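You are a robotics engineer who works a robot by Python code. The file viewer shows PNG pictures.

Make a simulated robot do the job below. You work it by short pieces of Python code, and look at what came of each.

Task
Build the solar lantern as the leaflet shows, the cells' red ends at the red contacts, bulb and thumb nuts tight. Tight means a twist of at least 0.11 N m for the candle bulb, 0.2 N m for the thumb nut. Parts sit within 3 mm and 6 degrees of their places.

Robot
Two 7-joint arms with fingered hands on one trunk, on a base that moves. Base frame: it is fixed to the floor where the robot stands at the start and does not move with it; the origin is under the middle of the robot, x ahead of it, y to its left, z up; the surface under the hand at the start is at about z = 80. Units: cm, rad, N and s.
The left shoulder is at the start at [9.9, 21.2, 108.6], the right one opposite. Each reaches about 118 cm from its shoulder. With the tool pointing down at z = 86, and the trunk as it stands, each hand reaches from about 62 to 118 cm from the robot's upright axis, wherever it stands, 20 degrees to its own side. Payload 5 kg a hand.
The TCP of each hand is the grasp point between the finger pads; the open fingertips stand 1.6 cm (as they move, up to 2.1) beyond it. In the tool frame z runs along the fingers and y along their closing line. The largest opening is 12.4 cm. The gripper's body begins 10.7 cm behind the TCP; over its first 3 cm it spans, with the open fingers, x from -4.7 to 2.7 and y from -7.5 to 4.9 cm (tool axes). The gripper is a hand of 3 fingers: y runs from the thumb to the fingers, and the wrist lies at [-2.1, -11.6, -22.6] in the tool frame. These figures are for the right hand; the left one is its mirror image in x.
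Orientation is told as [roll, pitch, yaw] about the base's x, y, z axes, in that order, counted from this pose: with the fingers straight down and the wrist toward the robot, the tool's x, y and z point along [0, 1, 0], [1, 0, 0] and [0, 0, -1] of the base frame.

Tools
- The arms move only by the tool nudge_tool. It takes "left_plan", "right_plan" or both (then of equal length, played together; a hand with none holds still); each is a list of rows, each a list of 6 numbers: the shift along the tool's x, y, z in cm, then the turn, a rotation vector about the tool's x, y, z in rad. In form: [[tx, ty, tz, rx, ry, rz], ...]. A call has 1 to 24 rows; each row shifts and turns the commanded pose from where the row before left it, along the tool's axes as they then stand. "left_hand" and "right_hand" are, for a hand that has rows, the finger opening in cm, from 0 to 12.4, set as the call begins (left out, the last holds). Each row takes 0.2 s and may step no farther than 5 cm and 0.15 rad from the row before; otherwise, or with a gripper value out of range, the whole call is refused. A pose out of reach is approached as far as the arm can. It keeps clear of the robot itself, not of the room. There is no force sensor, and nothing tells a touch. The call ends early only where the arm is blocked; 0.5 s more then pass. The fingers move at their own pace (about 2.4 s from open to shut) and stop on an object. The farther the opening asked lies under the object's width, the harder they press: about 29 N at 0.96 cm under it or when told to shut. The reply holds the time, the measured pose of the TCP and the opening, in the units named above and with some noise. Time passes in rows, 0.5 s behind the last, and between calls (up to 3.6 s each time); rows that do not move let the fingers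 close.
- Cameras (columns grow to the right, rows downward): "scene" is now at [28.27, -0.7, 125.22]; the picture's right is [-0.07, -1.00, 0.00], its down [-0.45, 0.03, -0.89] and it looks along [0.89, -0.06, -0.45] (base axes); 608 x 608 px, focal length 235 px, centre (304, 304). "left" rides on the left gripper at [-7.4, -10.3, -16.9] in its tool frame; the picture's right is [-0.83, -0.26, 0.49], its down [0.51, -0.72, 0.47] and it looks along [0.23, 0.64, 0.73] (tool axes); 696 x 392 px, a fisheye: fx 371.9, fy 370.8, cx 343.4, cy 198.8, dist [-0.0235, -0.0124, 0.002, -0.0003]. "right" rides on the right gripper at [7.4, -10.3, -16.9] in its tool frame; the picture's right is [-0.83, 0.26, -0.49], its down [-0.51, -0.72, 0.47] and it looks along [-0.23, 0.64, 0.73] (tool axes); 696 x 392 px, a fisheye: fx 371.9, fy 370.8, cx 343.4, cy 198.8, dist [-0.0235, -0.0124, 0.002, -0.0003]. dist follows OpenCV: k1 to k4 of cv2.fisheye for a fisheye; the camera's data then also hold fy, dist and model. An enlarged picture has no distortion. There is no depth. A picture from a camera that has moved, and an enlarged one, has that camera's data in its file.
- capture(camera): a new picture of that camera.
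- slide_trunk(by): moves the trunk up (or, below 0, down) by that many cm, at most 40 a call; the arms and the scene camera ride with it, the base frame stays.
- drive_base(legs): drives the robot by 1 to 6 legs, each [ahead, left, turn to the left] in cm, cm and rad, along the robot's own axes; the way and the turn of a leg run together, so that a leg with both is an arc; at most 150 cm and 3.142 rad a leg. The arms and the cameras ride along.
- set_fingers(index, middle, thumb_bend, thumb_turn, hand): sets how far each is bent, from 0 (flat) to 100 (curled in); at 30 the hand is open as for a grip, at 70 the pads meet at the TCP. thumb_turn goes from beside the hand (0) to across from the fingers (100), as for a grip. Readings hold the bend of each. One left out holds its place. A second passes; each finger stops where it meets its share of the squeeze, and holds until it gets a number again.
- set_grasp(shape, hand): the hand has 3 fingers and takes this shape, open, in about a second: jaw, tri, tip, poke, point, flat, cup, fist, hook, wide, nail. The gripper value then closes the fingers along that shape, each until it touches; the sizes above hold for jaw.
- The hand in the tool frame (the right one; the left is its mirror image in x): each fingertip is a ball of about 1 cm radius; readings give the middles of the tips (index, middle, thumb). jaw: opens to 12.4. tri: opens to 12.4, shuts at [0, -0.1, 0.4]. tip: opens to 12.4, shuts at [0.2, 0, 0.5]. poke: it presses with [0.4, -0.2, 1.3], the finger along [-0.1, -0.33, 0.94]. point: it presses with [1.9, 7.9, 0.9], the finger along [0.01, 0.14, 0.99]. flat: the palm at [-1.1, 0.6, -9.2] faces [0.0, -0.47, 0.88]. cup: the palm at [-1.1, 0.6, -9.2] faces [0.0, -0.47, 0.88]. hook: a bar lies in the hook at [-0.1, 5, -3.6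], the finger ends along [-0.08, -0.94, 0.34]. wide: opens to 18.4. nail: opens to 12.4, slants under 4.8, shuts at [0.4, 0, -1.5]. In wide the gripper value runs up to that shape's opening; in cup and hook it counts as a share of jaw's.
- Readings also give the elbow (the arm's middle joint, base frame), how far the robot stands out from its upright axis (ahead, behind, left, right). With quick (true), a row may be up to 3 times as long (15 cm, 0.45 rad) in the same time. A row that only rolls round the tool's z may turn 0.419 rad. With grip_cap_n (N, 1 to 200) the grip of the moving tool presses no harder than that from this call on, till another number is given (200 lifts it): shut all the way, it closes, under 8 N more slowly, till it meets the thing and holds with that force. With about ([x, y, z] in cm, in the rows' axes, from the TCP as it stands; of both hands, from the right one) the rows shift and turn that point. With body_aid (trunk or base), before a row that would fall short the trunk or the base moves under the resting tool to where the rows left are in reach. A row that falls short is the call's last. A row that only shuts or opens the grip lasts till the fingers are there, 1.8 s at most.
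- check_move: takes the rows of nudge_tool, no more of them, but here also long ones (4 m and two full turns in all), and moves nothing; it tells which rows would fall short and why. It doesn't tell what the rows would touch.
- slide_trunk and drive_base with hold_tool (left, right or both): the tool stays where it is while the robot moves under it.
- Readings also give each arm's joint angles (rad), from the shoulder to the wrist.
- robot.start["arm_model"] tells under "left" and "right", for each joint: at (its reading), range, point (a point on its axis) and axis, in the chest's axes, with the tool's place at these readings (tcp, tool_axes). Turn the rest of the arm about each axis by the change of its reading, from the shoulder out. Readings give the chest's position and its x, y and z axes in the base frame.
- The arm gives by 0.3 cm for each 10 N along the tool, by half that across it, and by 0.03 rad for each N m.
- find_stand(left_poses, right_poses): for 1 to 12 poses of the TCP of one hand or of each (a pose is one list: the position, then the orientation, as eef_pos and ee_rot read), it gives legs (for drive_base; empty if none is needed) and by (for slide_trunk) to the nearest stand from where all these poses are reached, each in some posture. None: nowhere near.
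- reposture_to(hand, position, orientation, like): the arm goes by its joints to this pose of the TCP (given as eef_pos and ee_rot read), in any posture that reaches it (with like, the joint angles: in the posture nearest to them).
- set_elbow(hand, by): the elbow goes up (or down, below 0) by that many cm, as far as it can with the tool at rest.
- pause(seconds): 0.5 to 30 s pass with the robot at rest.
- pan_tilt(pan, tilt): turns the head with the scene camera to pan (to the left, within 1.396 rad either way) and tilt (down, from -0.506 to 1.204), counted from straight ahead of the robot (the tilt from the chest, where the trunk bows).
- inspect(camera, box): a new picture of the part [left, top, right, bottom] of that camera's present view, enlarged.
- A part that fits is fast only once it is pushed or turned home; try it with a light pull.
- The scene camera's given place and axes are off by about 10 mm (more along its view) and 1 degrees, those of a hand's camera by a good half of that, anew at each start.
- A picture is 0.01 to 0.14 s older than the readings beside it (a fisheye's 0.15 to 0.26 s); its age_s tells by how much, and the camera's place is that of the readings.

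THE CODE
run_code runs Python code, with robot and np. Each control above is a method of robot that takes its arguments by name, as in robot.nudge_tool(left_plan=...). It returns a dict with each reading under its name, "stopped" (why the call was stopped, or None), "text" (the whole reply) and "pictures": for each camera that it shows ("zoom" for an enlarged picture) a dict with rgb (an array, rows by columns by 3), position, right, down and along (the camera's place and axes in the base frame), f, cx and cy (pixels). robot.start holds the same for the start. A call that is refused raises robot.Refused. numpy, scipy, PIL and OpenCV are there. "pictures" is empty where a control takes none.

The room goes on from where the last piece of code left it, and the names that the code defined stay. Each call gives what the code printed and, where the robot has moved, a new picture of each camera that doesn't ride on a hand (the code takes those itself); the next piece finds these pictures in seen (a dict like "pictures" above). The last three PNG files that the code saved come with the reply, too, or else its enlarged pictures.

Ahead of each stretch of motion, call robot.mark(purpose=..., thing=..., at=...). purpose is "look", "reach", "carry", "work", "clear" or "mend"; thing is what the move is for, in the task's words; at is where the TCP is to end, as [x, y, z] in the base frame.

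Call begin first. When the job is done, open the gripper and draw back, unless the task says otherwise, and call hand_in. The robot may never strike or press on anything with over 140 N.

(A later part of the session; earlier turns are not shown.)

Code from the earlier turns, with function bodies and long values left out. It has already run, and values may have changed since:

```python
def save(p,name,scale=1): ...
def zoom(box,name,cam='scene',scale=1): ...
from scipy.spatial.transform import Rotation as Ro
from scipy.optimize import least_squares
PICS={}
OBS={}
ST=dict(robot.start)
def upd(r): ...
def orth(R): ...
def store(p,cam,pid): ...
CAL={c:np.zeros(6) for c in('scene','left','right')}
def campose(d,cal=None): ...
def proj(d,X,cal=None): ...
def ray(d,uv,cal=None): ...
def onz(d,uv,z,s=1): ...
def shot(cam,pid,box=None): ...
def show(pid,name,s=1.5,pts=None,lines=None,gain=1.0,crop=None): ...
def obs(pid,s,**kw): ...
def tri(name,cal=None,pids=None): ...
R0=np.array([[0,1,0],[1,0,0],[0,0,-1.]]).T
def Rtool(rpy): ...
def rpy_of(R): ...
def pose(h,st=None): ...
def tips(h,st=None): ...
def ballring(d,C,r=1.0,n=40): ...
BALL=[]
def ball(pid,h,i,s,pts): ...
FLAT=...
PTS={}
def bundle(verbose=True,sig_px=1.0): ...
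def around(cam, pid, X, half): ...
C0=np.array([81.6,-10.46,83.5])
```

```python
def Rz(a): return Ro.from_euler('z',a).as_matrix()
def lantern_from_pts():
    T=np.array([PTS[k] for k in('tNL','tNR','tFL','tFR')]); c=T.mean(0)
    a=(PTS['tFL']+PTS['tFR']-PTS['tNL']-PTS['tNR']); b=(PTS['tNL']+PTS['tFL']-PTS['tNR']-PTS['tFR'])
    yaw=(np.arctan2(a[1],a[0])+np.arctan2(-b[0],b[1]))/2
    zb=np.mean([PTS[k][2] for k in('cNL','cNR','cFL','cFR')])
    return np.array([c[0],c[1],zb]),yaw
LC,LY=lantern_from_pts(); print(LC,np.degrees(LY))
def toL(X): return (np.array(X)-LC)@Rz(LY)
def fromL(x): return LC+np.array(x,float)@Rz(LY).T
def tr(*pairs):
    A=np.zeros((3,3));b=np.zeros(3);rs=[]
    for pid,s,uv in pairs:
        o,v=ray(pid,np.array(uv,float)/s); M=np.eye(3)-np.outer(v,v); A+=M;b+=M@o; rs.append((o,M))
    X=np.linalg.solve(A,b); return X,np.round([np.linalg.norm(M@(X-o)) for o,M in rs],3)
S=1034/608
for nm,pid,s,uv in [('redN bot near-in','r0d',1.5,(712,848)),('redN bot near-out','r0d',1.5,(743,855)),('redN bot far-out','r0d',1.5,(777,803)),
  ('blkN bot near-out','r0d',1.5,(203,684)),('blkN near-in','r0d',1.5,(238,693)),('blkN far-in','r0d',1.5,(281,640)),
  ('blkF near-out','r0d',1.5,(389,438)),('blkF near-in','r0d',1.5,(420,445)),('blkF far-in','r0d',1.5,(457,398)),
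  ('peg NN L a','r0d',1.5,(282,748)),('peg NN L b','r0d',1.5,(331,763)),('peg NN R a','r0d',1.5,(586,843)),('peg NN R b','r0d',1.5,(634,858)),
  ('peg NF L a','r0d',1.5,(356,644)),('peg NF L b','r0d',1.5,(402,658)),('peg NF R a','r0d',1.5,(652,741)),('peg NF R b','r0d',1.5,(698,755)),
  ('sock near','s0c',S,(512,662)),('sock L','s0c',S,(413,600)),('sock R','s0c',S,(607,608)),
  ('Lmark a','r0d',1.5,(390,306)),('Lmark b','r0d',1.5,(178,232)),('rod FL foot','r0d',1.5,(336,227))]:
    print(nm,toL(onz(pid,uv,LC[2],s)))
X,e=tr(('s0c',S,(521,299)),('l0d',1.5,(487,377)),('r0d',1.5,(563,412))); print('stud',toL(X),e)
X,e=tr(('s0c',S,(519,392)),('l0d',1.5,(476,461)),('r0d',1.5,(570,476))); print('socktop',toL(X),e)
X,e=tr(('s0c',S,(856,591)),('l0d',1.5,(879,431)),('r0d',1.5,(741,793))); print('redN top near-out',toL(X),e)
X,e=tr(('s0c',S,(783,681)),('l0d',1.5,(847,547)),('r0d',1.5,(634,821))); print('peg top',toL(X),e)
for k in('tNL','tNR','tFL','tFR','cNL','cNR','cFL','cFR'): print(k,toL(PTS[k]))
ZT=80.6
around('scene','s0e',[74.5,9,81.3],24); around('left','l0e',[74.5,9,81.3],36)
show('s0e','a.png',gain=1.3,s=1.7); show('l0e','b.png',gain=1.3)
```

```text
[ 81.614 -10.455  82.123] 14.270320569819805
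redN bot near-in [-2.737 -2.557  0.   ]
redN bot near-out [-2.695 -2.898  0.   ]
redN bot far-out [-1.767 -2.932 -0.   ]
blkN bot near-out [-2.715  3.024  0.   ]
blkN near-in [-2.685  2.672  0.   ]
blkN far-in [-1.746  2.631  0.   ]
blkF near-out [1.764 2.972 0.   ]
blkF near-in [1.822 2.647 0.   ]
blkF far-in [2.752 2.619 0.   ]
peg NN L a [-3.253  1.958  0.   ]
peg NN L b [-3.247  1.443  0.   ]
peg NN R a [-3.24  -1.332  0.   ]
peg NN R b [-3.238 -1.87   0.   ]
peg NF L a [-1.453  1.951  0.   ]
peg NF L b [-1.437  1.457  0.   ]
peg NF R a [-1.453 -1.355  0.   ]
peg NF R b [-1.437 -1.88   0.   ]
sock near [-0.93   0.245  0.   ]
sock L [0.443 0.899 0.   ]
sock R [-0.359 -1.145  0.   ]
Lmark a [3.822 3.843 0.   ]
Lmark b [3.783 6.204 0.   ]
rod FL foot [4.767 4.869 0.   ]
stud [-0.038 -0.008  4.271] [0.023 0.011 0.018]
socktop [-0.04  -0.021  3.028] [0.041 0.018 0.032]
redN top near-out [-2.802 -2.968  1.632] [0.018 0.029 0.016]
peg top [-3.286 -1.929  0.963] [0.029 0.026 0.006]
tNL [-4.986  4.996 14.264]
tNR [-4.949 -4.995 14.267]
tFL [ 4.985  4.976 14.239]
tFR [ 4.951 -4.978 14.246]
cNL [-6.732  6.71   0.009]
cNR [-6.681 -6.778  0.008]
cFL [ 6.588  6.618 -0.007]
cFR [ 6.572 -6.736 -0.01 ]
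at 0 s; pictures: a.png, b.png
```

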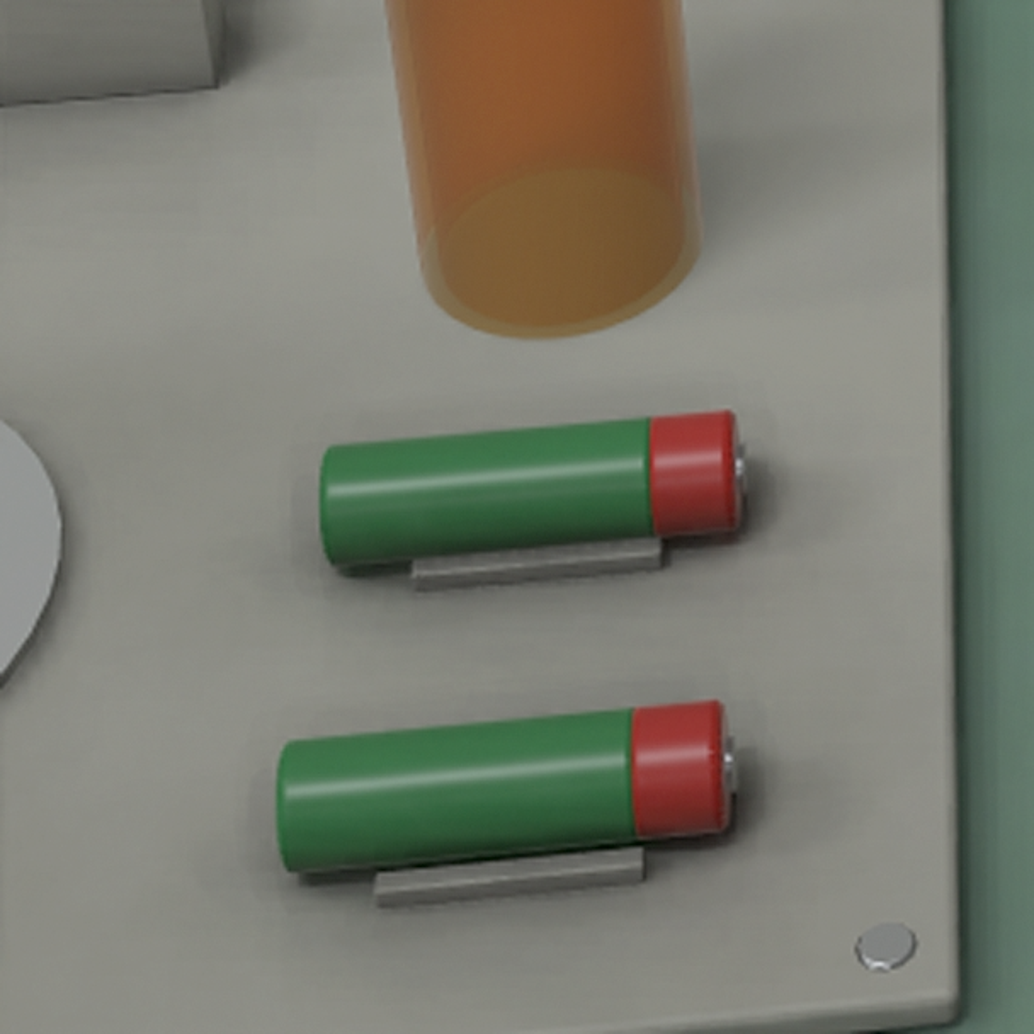

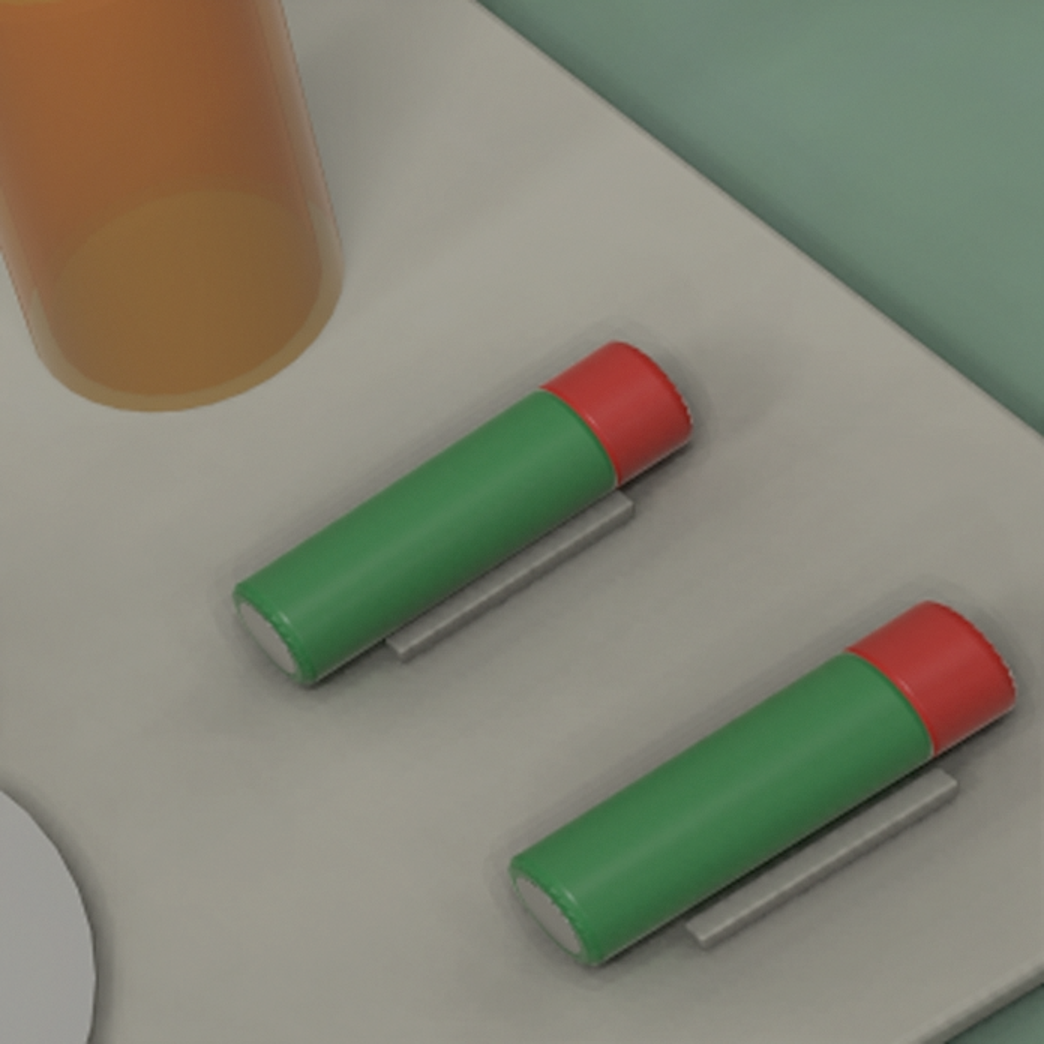

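```python
shot('scene','s0')
print('wall/floor',onz('s0',(447,496),0),onz('s0',(519,606),0))
print('table corners',onz('s0',(542,376),80.3),onz('s0',(420,289),80.3),onz('s0',(50,431),80.3))
print('leaflet foot',onz('s0',(249,322),80.3),onz('s0',(359,314),80.3))
# cylinder silhouettes
def cyl_sil(pid,A,B,r):
    o,_=campose(PICS[pid]); a=(B-A)/np.linalg.norm(B-A); w=(A-o)-a*np.dot(A-o,a); D=np.linalg.norm(w); w/=D; n=np.cross(a,w)
    s=r/D; c=np.sqrt(1-s*s); return [np.array([A+r*(k*c*n-s*w),B+r*(k*c*n-s*w)]) for k in(1,-1)]
def circle(C,ax,r,n=48):
    ax=np.array(ax,float)/np.linalg.norm(ax); a=np.cross(ax,[1,0,0] if abs(ax[0])<0.8 else [0,1,0]); a/=np.linalg.norm(a); b=np.cross(ax,a); t=np.linspace(0,2*np.pi,n)
    return np.array(C)+r*(np.outer(np.cos(t),a)+np.outer(np.sin(t),b))
def line_dist(pid,uv,A,a):
    o,v=ray(pid,uv); n=np.cross(v,a); return abs(np.dot(A-o,n))/np.linalg.norm(n)
def fit_cyl(sil,A0,a0,r0):
    # sil: list of (pid,scale,[px]); returns point, axis, radius
    a0=np.array(a0,float); e1=np.cross(a0,[0,0,1.] if abs(a0[2])<0.8 else [1.,0,0]); e1/=np.linalg.norm(e1); e2=np.cross(a0,e1)
    def un(x):
        a=a0+x[2]*e1+x[3]*e2; return np.array(A0)+x[0]*e1+x[1]*e2,a/np.linalg.norm(a),x[4]
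    def f(x):
        A,a,r=un(x); return [line_dist(p,np.array(uv)/s,A,a)-r for p,s,L in sil for uv in L]
    q=least_squares(f,[0,0,0,0,r0]); return (*un(q.x),np.round(q.fun,3))
def on_axis(pid,s,uv,A,a):
    o,v=ray(pid,np.array(uv,float)/s); t=np.linalg.lstsq(np.array([a,-v]).T,o-A,rcond=None)[0]; return A+a*t[0]
cN=fit_cyl([('s0e',S,[(300,741),(630,708),(300,871),(630,840)]),('l0e',1.5,[(525,853),(846,651),(610,958),(932,757)])],[72.3,9,81.3],[0,1,0],0.72)
cF=fit_cyl([('s0e',S,[(340,445),(650,418),(345,565),(680,535)]),('l0e',1.5,[(250,579),(540,389),(322,677),(617,487)])],[76.9,9,81.3],[0,1,0],0.72)
print(cN);print(cF)
for c,e in((cN,(548,915)),(cF,(268,638))):
    print('neg end',on_axis('l0e',1.5,e,c[0],c[1]),np.degrees(np.arctan2(-c[1][0],c[1][1])))
print('nub',on_axis('s0e',S,(736,769),cN[0],cN[1]),on_axis('s0e',S,(745,470),cF[0],cF[1]))
# finger joints in the right tool frame
def ray_tool(pid,h,s,uv):
    o,v=ray(pid,np.array(uv,float)/s); p,R=pose(h,PICS[pid]['st']); o=R.T@(o-p); v=R.T@v
    if h=='left': o=o*[-1,1,1]; v=v*[-1,1,1]
    return o,v
def tr_tool(*L):
    A=np.zeros((3,3));b=np.zeros(3);rs=[]
    for q in L:
        o,v=ray_tool(*q); M=np.eye(3)-np.outer(v,v); A+=M;b+=M@o; rs.append((o,M))
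    X=np.linalg.solve(A,b); return X,np.round([np.linalg.norm(M@(X-o)) for o,M in rs],2)
print('PIP cap',tr_tool(('s0rf','right',S,(206,338)),('s0lf','left',S,(827,123)),('r0f','right',1.5,(470,368)),('l0f','left',1.5,(560,305))))
print('DIP cap',tr_tool(('s0rf','right',S,(141,461)),('s0lf','left',S,(899,244)),('r0f','right',1.5,(323,494)),('l0f','left',1.5,(703,442))))
print('thumb MCP cap',tr_tool(('s0rf','right',S,(724,370)),('s0lf','left',S,(251,291))))
print('thumb IP cap',tr_tool(('s0rf','right',S,(720,629)),('s0lf','left',S,(265,599))))
shot('scene','s0rh',[440,130,608,310]); show('s0rh','a.png',s=1.7,gain=1.3)
```

```text
wall/floor [ 77.608 -70.5     0.   ] [ 46.041 -75.601   0.   ]
table corners [ 69.321 -67.866  80.3  ] [127.721 -64.932  80.3  ] [60.984 47.642 80.3  ]
leaflet foot [101.429  13.387  80.3  ] [105.044 -28.447  80.3  ]
(array([112.067,   9.   , 110.708]), array([-0.198,  0.966,  0.164]), np.float64(50.46721202897694), array([-0.682, -0.81 ,  0.889,  0.82 , -0.68 , -0.547,  0.436,  0.573]))
(array([125.976,   9.   , 121.321]), array([-0.303,  0.909,  0.285]), np.float64(63.95571197297843), array([-0.63 , -0.875,  0.978,  0.758, -0.662, -0.5  ,  0.37 ,  0.561]))
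neg end [110.13   18.438 112.315] 11.60114008975103
neg end [121.833  21.447 125.226] 18.41028187300289
nub [112.199   8.359 110.599] [126.569   7.217 120.761]
PIP cap (array([ 2.278,  5.367, -4.45 ]), array([0.02, 0.04, 0.09, 0.07]))
DIP cap (array([ 2.033,  6.356, -1.502]), array([0.02, 0.02, 0.06, 0.07]))
thumb MCP cap (array([ 2.134, -5.509, -6.478]), array([0.02, 0.02]))
thumb IP cap (array([ 1.6  , -6.809, -2.484]), array([0.02, 0.02]))
at 0 s; pictures: a.png
```

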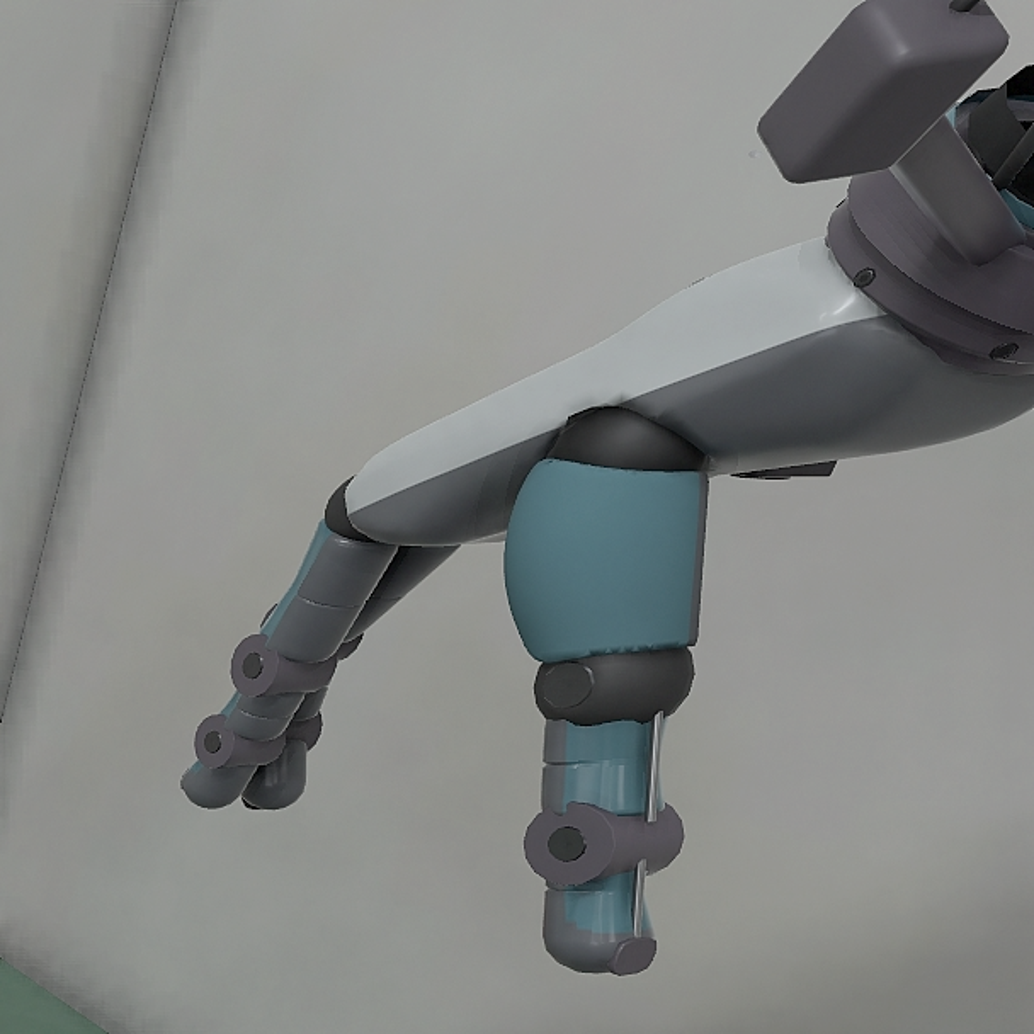

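```python
for nm,a,b in [('rail corner bot',(415,591),(404,662)),('rail R bot',(661,569),(635,515)),('railN L bot',(378,908),(703,950)),('railN R bot',(644,880),(958,791))]:
    print(nm,tr(('s0e',S,a),('l0e',1.5,b)))
obs('s0e',S,rvL_NR=(886,944))
ZT=80.68
def fit_cell(sil,A0):
    def un(x): return np.array([x[0],A0[1],ZT+x[2]]),np.array([-np.sin(x[1]),np.cos(x[1]),0]),x[2]
    def f(x):
        A,a,r=un(x); return [line_dist(p,np.array(uv)/s,A,a)-r for p,s,L in sil for uv in L]
    q=least_squares(f,[A0[0],0.06,0.72]); return (*un(q.x),np.round(q.fun,3))
cN=fit_cell([('s0e',S,[(300,741),(630,708),(300,871),(630,840)]),('l0e',1.5,[(525,853),(846,651),(610,958),(932,757)])],[71.3,9])
cF=fit_cell([('s0e',S,[(340,445),(650,418),(345,565),(680,535)]),('l0e',1.5,[(250,579),(540,389),(322,677),(617,487)])],[76.,9])
print(cN);print(cF)
for c,e in((cN,(548,915)),(cF,(268,638))):
    print('neg end',on_axis('l0e',1.5,e,c[0],c[1]),np.degrees(np.arctan2(-c[1][0],c[1][1])))
print('nub',on_axis('s0e',S,(736,769),cN[0],cN[1]),on_axis('s0e',S,(745,470),cF[0],cF[1]))
shot('scene','s0w',[380,360,608,608]); show('s0w','a.png',gain=1.5)
shot('right','r0'); show('r0','b.png',gain=1.3)
```

```text
rail corner bot (array([73.978, 10.274, 80.609]), array([0.014, 0.014]))
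rail R bot (array([74.158,  7.34 , 80.619]), array([0.012, 0.012]))
railN L bot (array([69.008,  9.953, 80.615]), array([0.008, 0.008]))
railN R bot (array([69.193,  6.998, 80.669]), array([0.017, 0.017]))
(array([71.726,  9.   , 83.036]), array([-0.073,  0.997,  0.   ]), np.float64(2.356046654388287), array([-0.644, -0.651,  0.754,  0.78 , -0.756, -0.744,  0.63 ,  0.633]))
(array([76.735,  9.   , 83.415]), array([-0.056,  0.998,  0.   ]), np.float64(2.734622319478225), array([-0.627, -0.655,  0.786,  0.757, -0.733, -0.778,  0.645,  0.608]))
neg end [71.553 11.365 83.036] 4.180001115795779
neg end [76.586 11.653 83.415] 3.2136117378163767
nub [71.934  6.15  83.036] [76.877  6.46  83.415]
at 0 s; pictures: a.png, b.png
```

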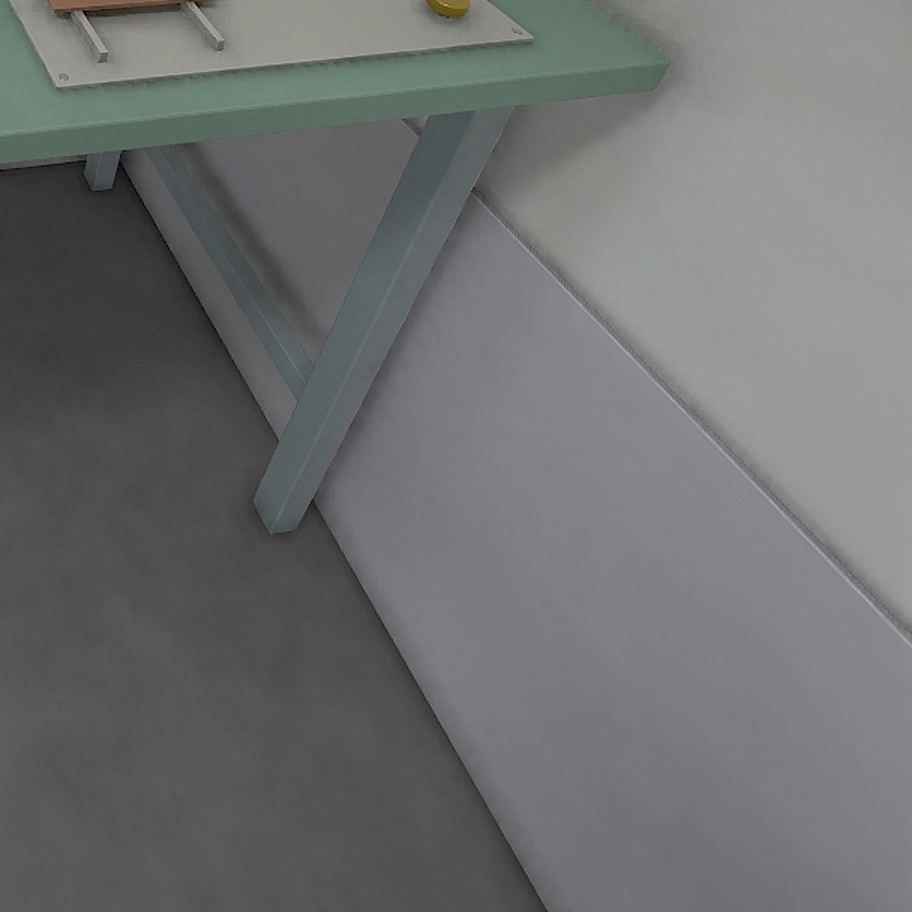

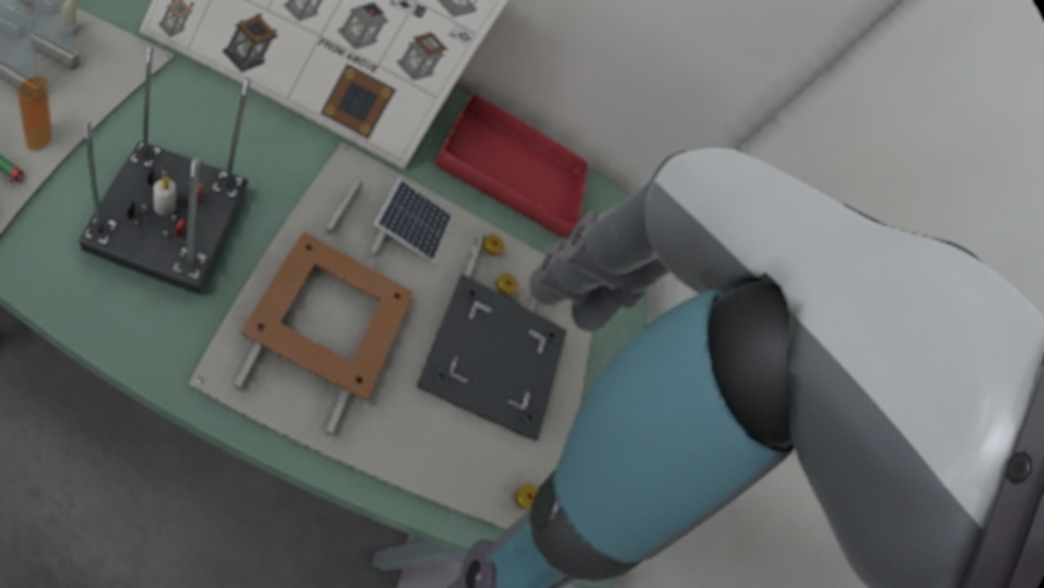

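```python
ZT=80.62
cN=fit_cell([('s0e',S,[(300,741),(630,708),(300,871),(630,840)]),('l0e',1.5,[(525,853),(846,651),(610,958),(932,757)])],onz('s0e',(465,790),81.34,S))
cF=fit_cell([('s0e',S,[(340,445),(650,418),(345,565),(680,535)]),('l0e',1.5,[(250,579),(540,389),(322,677),(617,487)])],onz('s0e',(500,492),81.34,S))
print(cN);print(cF)
for c,e in((cN,(548,915)),(cF,(268,638))):
    print('neg end',on_axis('l0e',1.5,e,c[0],c[1]),np.degrees(np.arctan2(-c[1][0],c[1][1])))
print('nub',on_axis('s0e',S,(736,769),cN[0],cN[1]),on_axis('s0e',S,(745,470),cF[0],cF[1]))
print('wall',[onz('s0w',uv,0,1.5) for uv in((125,168),(278,440),(318,510),(547,910))])
# arm model
AM=robot.start['arm_model']
def chest(st=None):
    st=st or ST; return np.array(st['chest position']),orth(np.array(st['chest axes']).T)
def fk(h,q,ch=None,joints=False):
    m=AM[h]; R=np.eye(3); t=np.zeros(3); P=[];A=[]
    for i in range(7):
        a=np.array(m['axis'][i]); a=a/np.linalg.norm(a); p=np.array(m['point'][i]); P.append(R@p+t); A.append(R@a)
        Ri=Ro.from_rotvec(a*(q[i]-m['at'][i])).as_matrix(); t=t+R@(p-Ri@p); R=R@Ri
    cp,cR=ch or chest(); p=cp+cR@(R@np.array(m['tcp'])+t); Rt=cR@R@orth(np.array(m['tool_axes']).T)
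    if joints: return p,Rt,cp+np.array(P)@cR.T,np.array(A)@cR.T
    return p,Rt
for h in('left','right'):
    p,R,P,A=fk(h,ST[h+'_joint angles'],joints=True); print(h,p,rpy_of(R)); print(P)
```

```text
(array([70.01 ,  9.056, 81.325]), array([-0.07 ,  0.998,  0.   ]), np.float64(0.7049785209064048), array([-0.004,  0.011, -0.008,  0.01 , -0.002, -0.005,  0.002, -0.005]))
(array([74.865,  9.305, 81.323]), array([-0.068,  0.998,  0.   ]), np.float64(0.703406141446552), array([-0.004, -0.006,  0.011,  0.015,  0.002,  0.009, -0.009, -0.007]))
neg end [69.868 11.064 81.325] 4.022294323480478
neg end [74.723 11.381 81.323] 3.9066202762130047
nub [70.223  6.025 81.325] [75.066  6.363 81.323]
wall [array([126.659, -66.427,   0.   ]), array([ 84.322, -69.085,   0.   ]), array([ 76.64 , -69.643,   0.   ]), array([ 45.982, -71.909,   0.   ])]
left [ 58.166  27.383 106.544] [0.    0.    0.001]
[[  9.955  12.75  108.69 ]
 [  9.955  21.13  108.69 ]
 [ 17.021  33.076 105.029]
 [ 36.064  60.177  98.902]
 [ 41.5    51.464 109.252]
 [ 46.59   29.507 129.089]
 [ 49.898  29.509 124.702]]
right [ 65.788 -40.047 110.117] [ 0.     0.001 -0.001]
[[  9.955 -12.84  108.69 ]
 [  9.955 -21.21  108.69 ]
 [ 10.374 -33.747 115.678]
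 [ 14.836 -62.474 132.674]
 [ 28.565 -57.737 133.946]
 [ 54.226 -42.189 132.669]
 [ 57.531 -42.189 128.279]]
at 0 s; pictures: none, as the robot has not moved
```

```python
CMD={h:(np.array(ST[h+'_eef_pos'],float),R0.copy()) for h in('left','right')}
def Rt(yaw,tilt_y=0,tilt_x=0):
    # yaw about base z (deg), then tilts about the tool's own y and x (deg)
    return Rz(np.radians(yaw))@R0@Ro.from_euler('y',tilt_y,degrees=True).as_matrix()@Ro.from_euler('x',tilt_x,degrees=True).as_matrix()
def traj(start,wps,win=2.0,wmax=0.135):
    # wps: (pos,R or None,speed cm/row); smoothed by a moving average over 'win' rows
    P=[np.array(start[0],float)];Q=[Ro.from_matrix(start[1])];T=[0.]
    for w in wps:
        p=np.array(w[0],float); q=Q[-1] if w[1] is None else Ro.from_matrix(w[1]); v=w[2]
        wm=w[3] if len(w)>3 else wmax
        d=max(np.linalg.norm(p-P[-1])/v,(Q[-1].inv()*q).magnitude()/wm,1e-3)
        P.append(p);Q.append(q);T.append(T[-1]+d)
    T=np.array(T); n=int(np.ceil(T[-1]+win-1e-6)); T=T*(n-win)/T[-1] if n-win>0 else T
    from scipy.spatial.transform import Slerp
    sl=Slerp(T,Ro.concatenate(Q)); P=np.array(P); out=[]
    for k in range(1,n+1):
        ts=np.clip(k-win+win*(np.arange(20)+0.5)/20,0,T[-1])
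        if k==n: ts=np.array([T[-1]])
        out.append((np.array([np.interp(ts,T,P[:,i]).mean() for i in range(3)]),sl(ts).mean().as_matrix()))
    return out
def rows_of(start,poses):
    p,R=start; rows=[]
    for p2,R2 in poses:
        rows.append([float(x) for x in np.r_[R.T@(p2-p),Ro.from_matrix(R.T@R2).as_rotvec()]]); p,R=p2,R2
    return rows
LOG=[]
def report(h):
    p,R=pose(h); e=p-CMD[h][0]; er=Ro.from_matrix(R@CMD[h][1].T).as_rotvec()
    print(h,'t',ST['time_s'],'pos',p,'err',e,'rot err(deg)',np.degrees(er),'w',ST[h+'_width'],'stopped',ST['stopped'])
def run(h,poses,grip=None,cap=None,quiet=False,**kw):
    for i in range(0,len(poses),24):
        part=poses[i:i+24]; a={h+'_plan':rows_of(CMD[h],part)}
        if grip is not None and i==0: a[h+'_hand']=float(grip)
        if cap is not None and i==0: a['grip_cap_n']=float(cap)
        r=upd(robot.nudge_tool(**a,**kw)); CMD[h]=(part[-1][0].copy(),part[-1][1].copy()); LOG.append((h,CMD[h],dict(ST)))
        if r['stopped']:
            print(r['text']); CMD[h]=pose(h); break
    if not quiet: report(h)
    return r
def go(h,wps,grip=None,cap=None,win=2.0,**kw): return run(h,traj(CMD[h],wps,win),grip,cap,**kw)
def grip(h,w,cap=None,n=1):
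    r=run(h,[CMD[h]]*n,w,cap); print('  tips',ST[h+'_fingertips'],'bend',ST[h+'_bend']); return r
def check(h,wps,start=None):
    ps=traj(start or CMD[h],wps); 
    if len(ps)>24: ps=[ps[int(round(i))] for i in np.linspace(0,len(ps)-1,24)]
    r=robot.check_move(**{h+'_plan':rows_of(CMD[h],ps)}); print(len(ps),r['text']); return r
def mark(purpose,thing,at): robot.mark(purpose=purpose,thing=thing,at=[round(float(x),1) for x in at])
CELLN=np.array([70.045,8.545,81.325]); CELLF=np.array([74.895,8.872,81.325]); CY=3.95
R1=Rt(CY-90,-8); print(R1)
check('left',[([66,13,97],R1,4.5),(CELLN+[0,0,7],R1,3),(CELLN+[0,0,1],R1,2),(CELLN+[0,0,19],R1,4),(fromL([-2.25,0,18]),Rt(np.degrees(LY)-90,-8),4),(fromL([-2.25,0,3]),None,3)]);
```

```text
[[ 0.988  0.069 -0.139]
 [ 0.068 -0.998 -0.01 ]
 [-0.139  0.    -0.99 ]]
24 every row is in reach
left fingertips at the last pose, as now bent (base frame): [[80.4, -18.2, 84.9], [82.8, -17.6, 84.4], [77.7, -4.1, 85.0]]
at 0 s; pictures: scene
```

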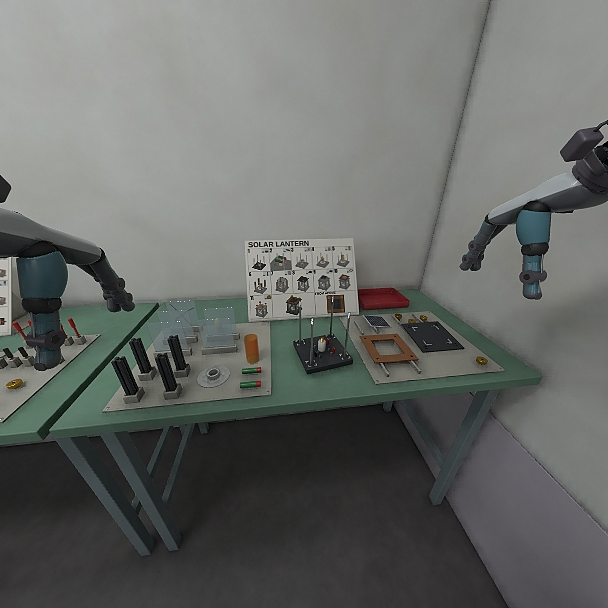

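```python
around('left','l0refl',[72,20,81],45); around('left','l0bulb',[97,20,84],40); around('left','l0posts',[71,31,90],70); around('left','l0panes',[88,22,87],70)
around('scene','s0refl',[72,20,81],26); around('scene','s0bulb',[97,20,84],26); around('scene','s0posts',[71,31,88],50); around('scene','s0panes',[90,27,87],50); around('scene','s0sl',[80,9,84],26)
around('right','r0bulb',[97,20,84],40); around('right','r0sl',[80,9,84],40)
H1=CELLN+np.array([0,0,9.0])
mark('reach','cell',H1)
r=upd(robot.set_grasp(shape='tip',hand='left')); print(r['text'])
go('left',[([66,13,98],Rt(-62,-6),4.0),(H1,R1,3.0)],grip=6.8)
print(ST['left_fingertips'],ST['left_bend'],ST['left_joint angles'],ST['left_elbow'],ST['right_elbow'],ST['chest position'])
shot('left','l1'); show('l1','a.png',gain=1.2)
around('scene','s1h',pose('left')[0]+[0,0,4],60); show('s1h','b.png',s=1.7,gain=1.3,lines=[ballring('s1h',c,0.95) for c in tips('left')])
d=PICS['l1']; p,R=pose('left'); print(R.T@(d['pos']-p))
```

```text
time_s: 0.9
left_eef_pos: [58.02, 27.48, 106.44]
left_ee_rot: [-0.001, 0.001, 0.0]
left_width: 11.9
left_shape: tip
left_bend: [32.0, 90.0, 30.0, 97.0]
left_fingertips: [[-0.03, 6.71, 0.41], [1.27, -0.39, -5.03], [-0.04, -7.21, 0.18]]
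left_joint angles: [1.724, 0.983, -0.396, 2.337, 1.251, -2.011, 0.942]
left_elbow: [35.95, 60.16, 98.73]
right_eef_pos: [65.72, -40.01, 110.13]
right_ee_rot: [0.0, -0.001, -0.001]
right_width: 12.39
right_shape: jaw
right_bend: [30.0, 30.0, 30.0, 97.0]
right_fingertips: [[0.94, 7.16, 0.38], [-1.63, 7.19, 0.45], [-0.08, -7.17, 0.18]]
right_joint angles: [0.571, 2.08, 0.295, 2.035, 1.74, -0.991, 0.668]
right_elbow: [14.9, -62.35, 132.8]
trunk travel left (down, up): [-27.5, 28.8]
robot x, y, heading: [-0.17, -0.19, -0.003]
stands out: [75.3, 29.7, 69.8, 72.0]
chest position: [8.34, -0.04, 109.87]
chest axes: [[0.8074, 0.0, -0.59], [0.0, 1.0, 0.0], [0.59, 0.0, 0.8074]]
head pan, tilt: [-0.066, 0.468]
left t 4.2 pos [70.1   8.41 90.35] err [ 0.055 -0.135  0.025] rot err(deg) [-0.112 -0.044 -0.008] w 6.8 stopped None
[[-0.03, 4.29, 0.59], [1.34, -0.42, -5.68], [-0.01, -4.6, 0.45]] [48.0, 93.0, 47.0, 100.0] [1.653, 0.588, -0.689, 1.742, 1.63, -1.663, -0.468] [46.48, 45.51, 89.62] [14.99, -62.29, 133.08] [8.24, -0.03, 109.9]
[ -7.349 -10.148 -16.865]
at 4 s; pictures: scene, a.png, b.png
```

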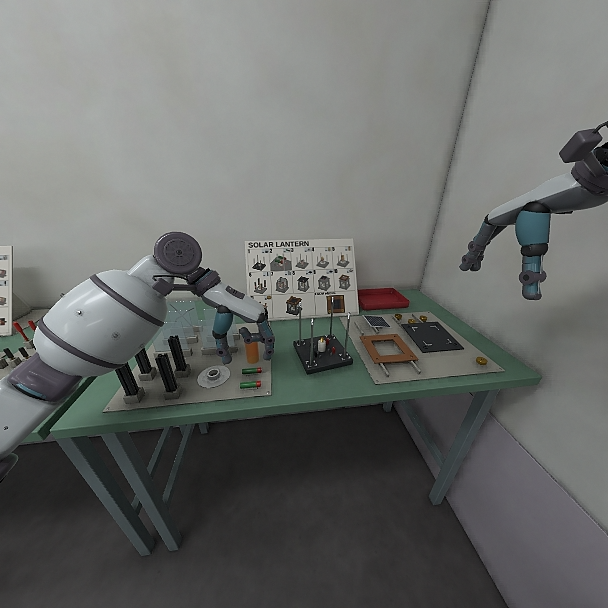

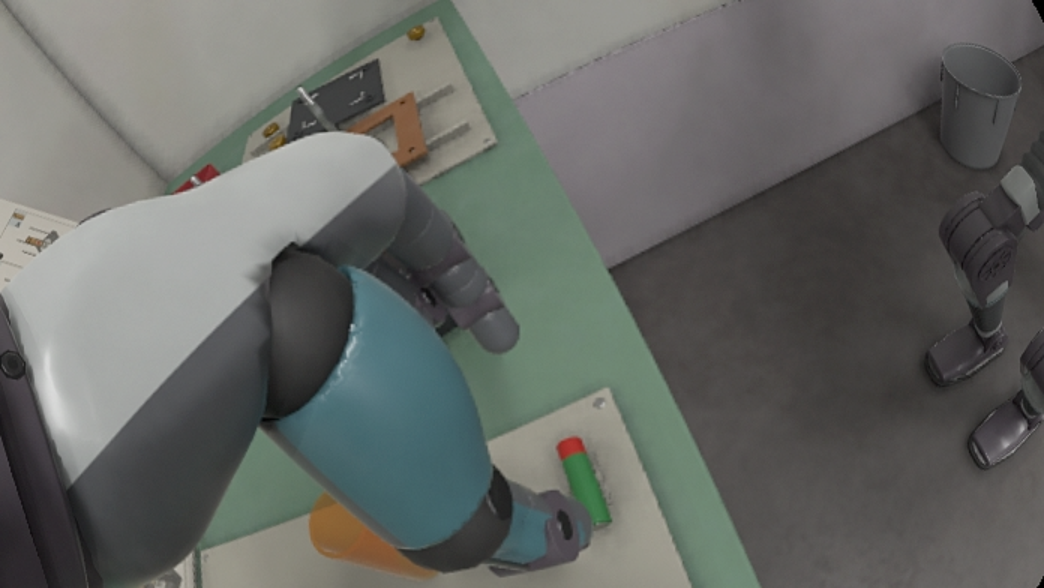

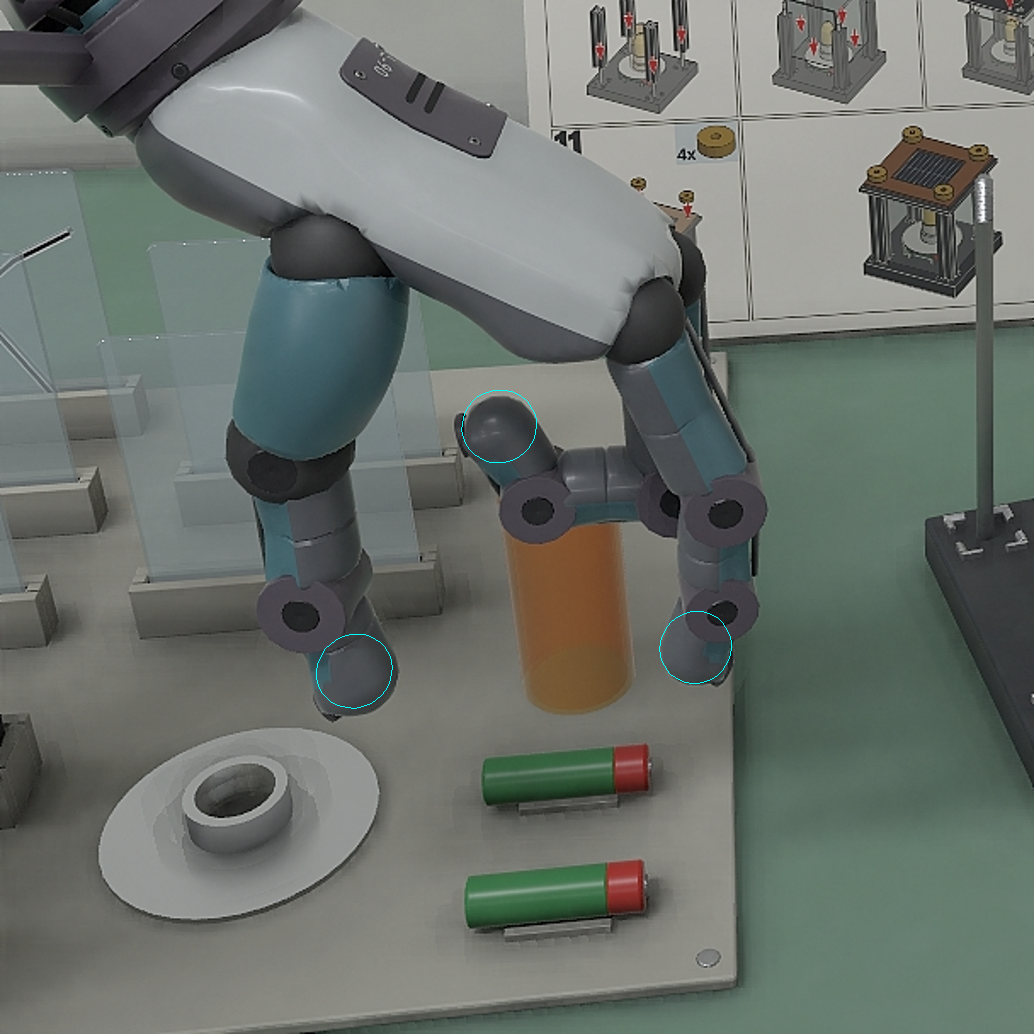

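```python
for h in('left','right'):
    for i in range(2):
        d=shot(h,'_t'); p,R=pose(h); print(h,p,ST[h+'_ee_rot'],d['pos'],R.T@(d['pos']-p)); print(R.T@d['R'])
print(PICS['s0']['pos'],PICS['s1h']['pos'])
around('left','l1a',[69.5,7,81],60); around('left','l1b',[76,-30,82],60); around('left','l1f',tips('left')[0],40)
show('l1a','a.png',pts={k:PTS[k] for k in['rvL_NR']},lines=cyl_sil('l1a',CELLN-2.5*cN[1],CELLN+2.5*cN[1],0.705)+[ballring('l1a',c,0.95) for c in tips('left')[[0,2]]])
show('l1b','b.png',pts={k:PTS[k] for k in['rvR_NL','fhNL','fhNR','tNL','tNR']})
show('l1f','c.png',lines=[ballring('l1f',c,0.95) for c in tips('left')[[0]]],gain=1.3)
```

```text
left [70.1   8.41 90.35] [-0.139, -0.002, -1.502] [ 64.47  18.23 108.05] [ -7.349 -10.148 -16.865]
[[-0.829  0.508  0.233]
 [-0.262 -0.723  0.639]
 [ 0.493  0.469  0.733]]
left [70.1   8.41 90.35] [-0.139, -0.002, -1.502] [ 64.47  18.23 108.05] [ -7.349 -10.148 -16.865]
[[-0.829  0.508  0.233]
 [-0.262 -0.723  0.639]
 [ 0.493  0.469  0.733]]
right [ 65.7  -40.   110.14] [0.0, -0.001, -0.001] [ 55.41 -32.56 126.98] [  7.43  -10.281 -16.85 ]
[[-0.83  -0.507 -0.232]
 [ 0.262 -0.722  0.641]
 [-0.492  0.471  0.732]]
right [ 65.7  -40.   110.14] [0.0, -0.001, -0.001] [ 55.41 -32.56 126.98] [  7.43  -10.281 -16.85 ]
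[[-0.83  -0.507 -0.232]
 [ 0.262 -0.722  0.641]
 [-0.492  0.471  0.732]]
[ 28.27  -0.7  125.22] [ 28.22  -0.69 125.34]
at 4 s; pictures: a.png, b.png, c.png
```

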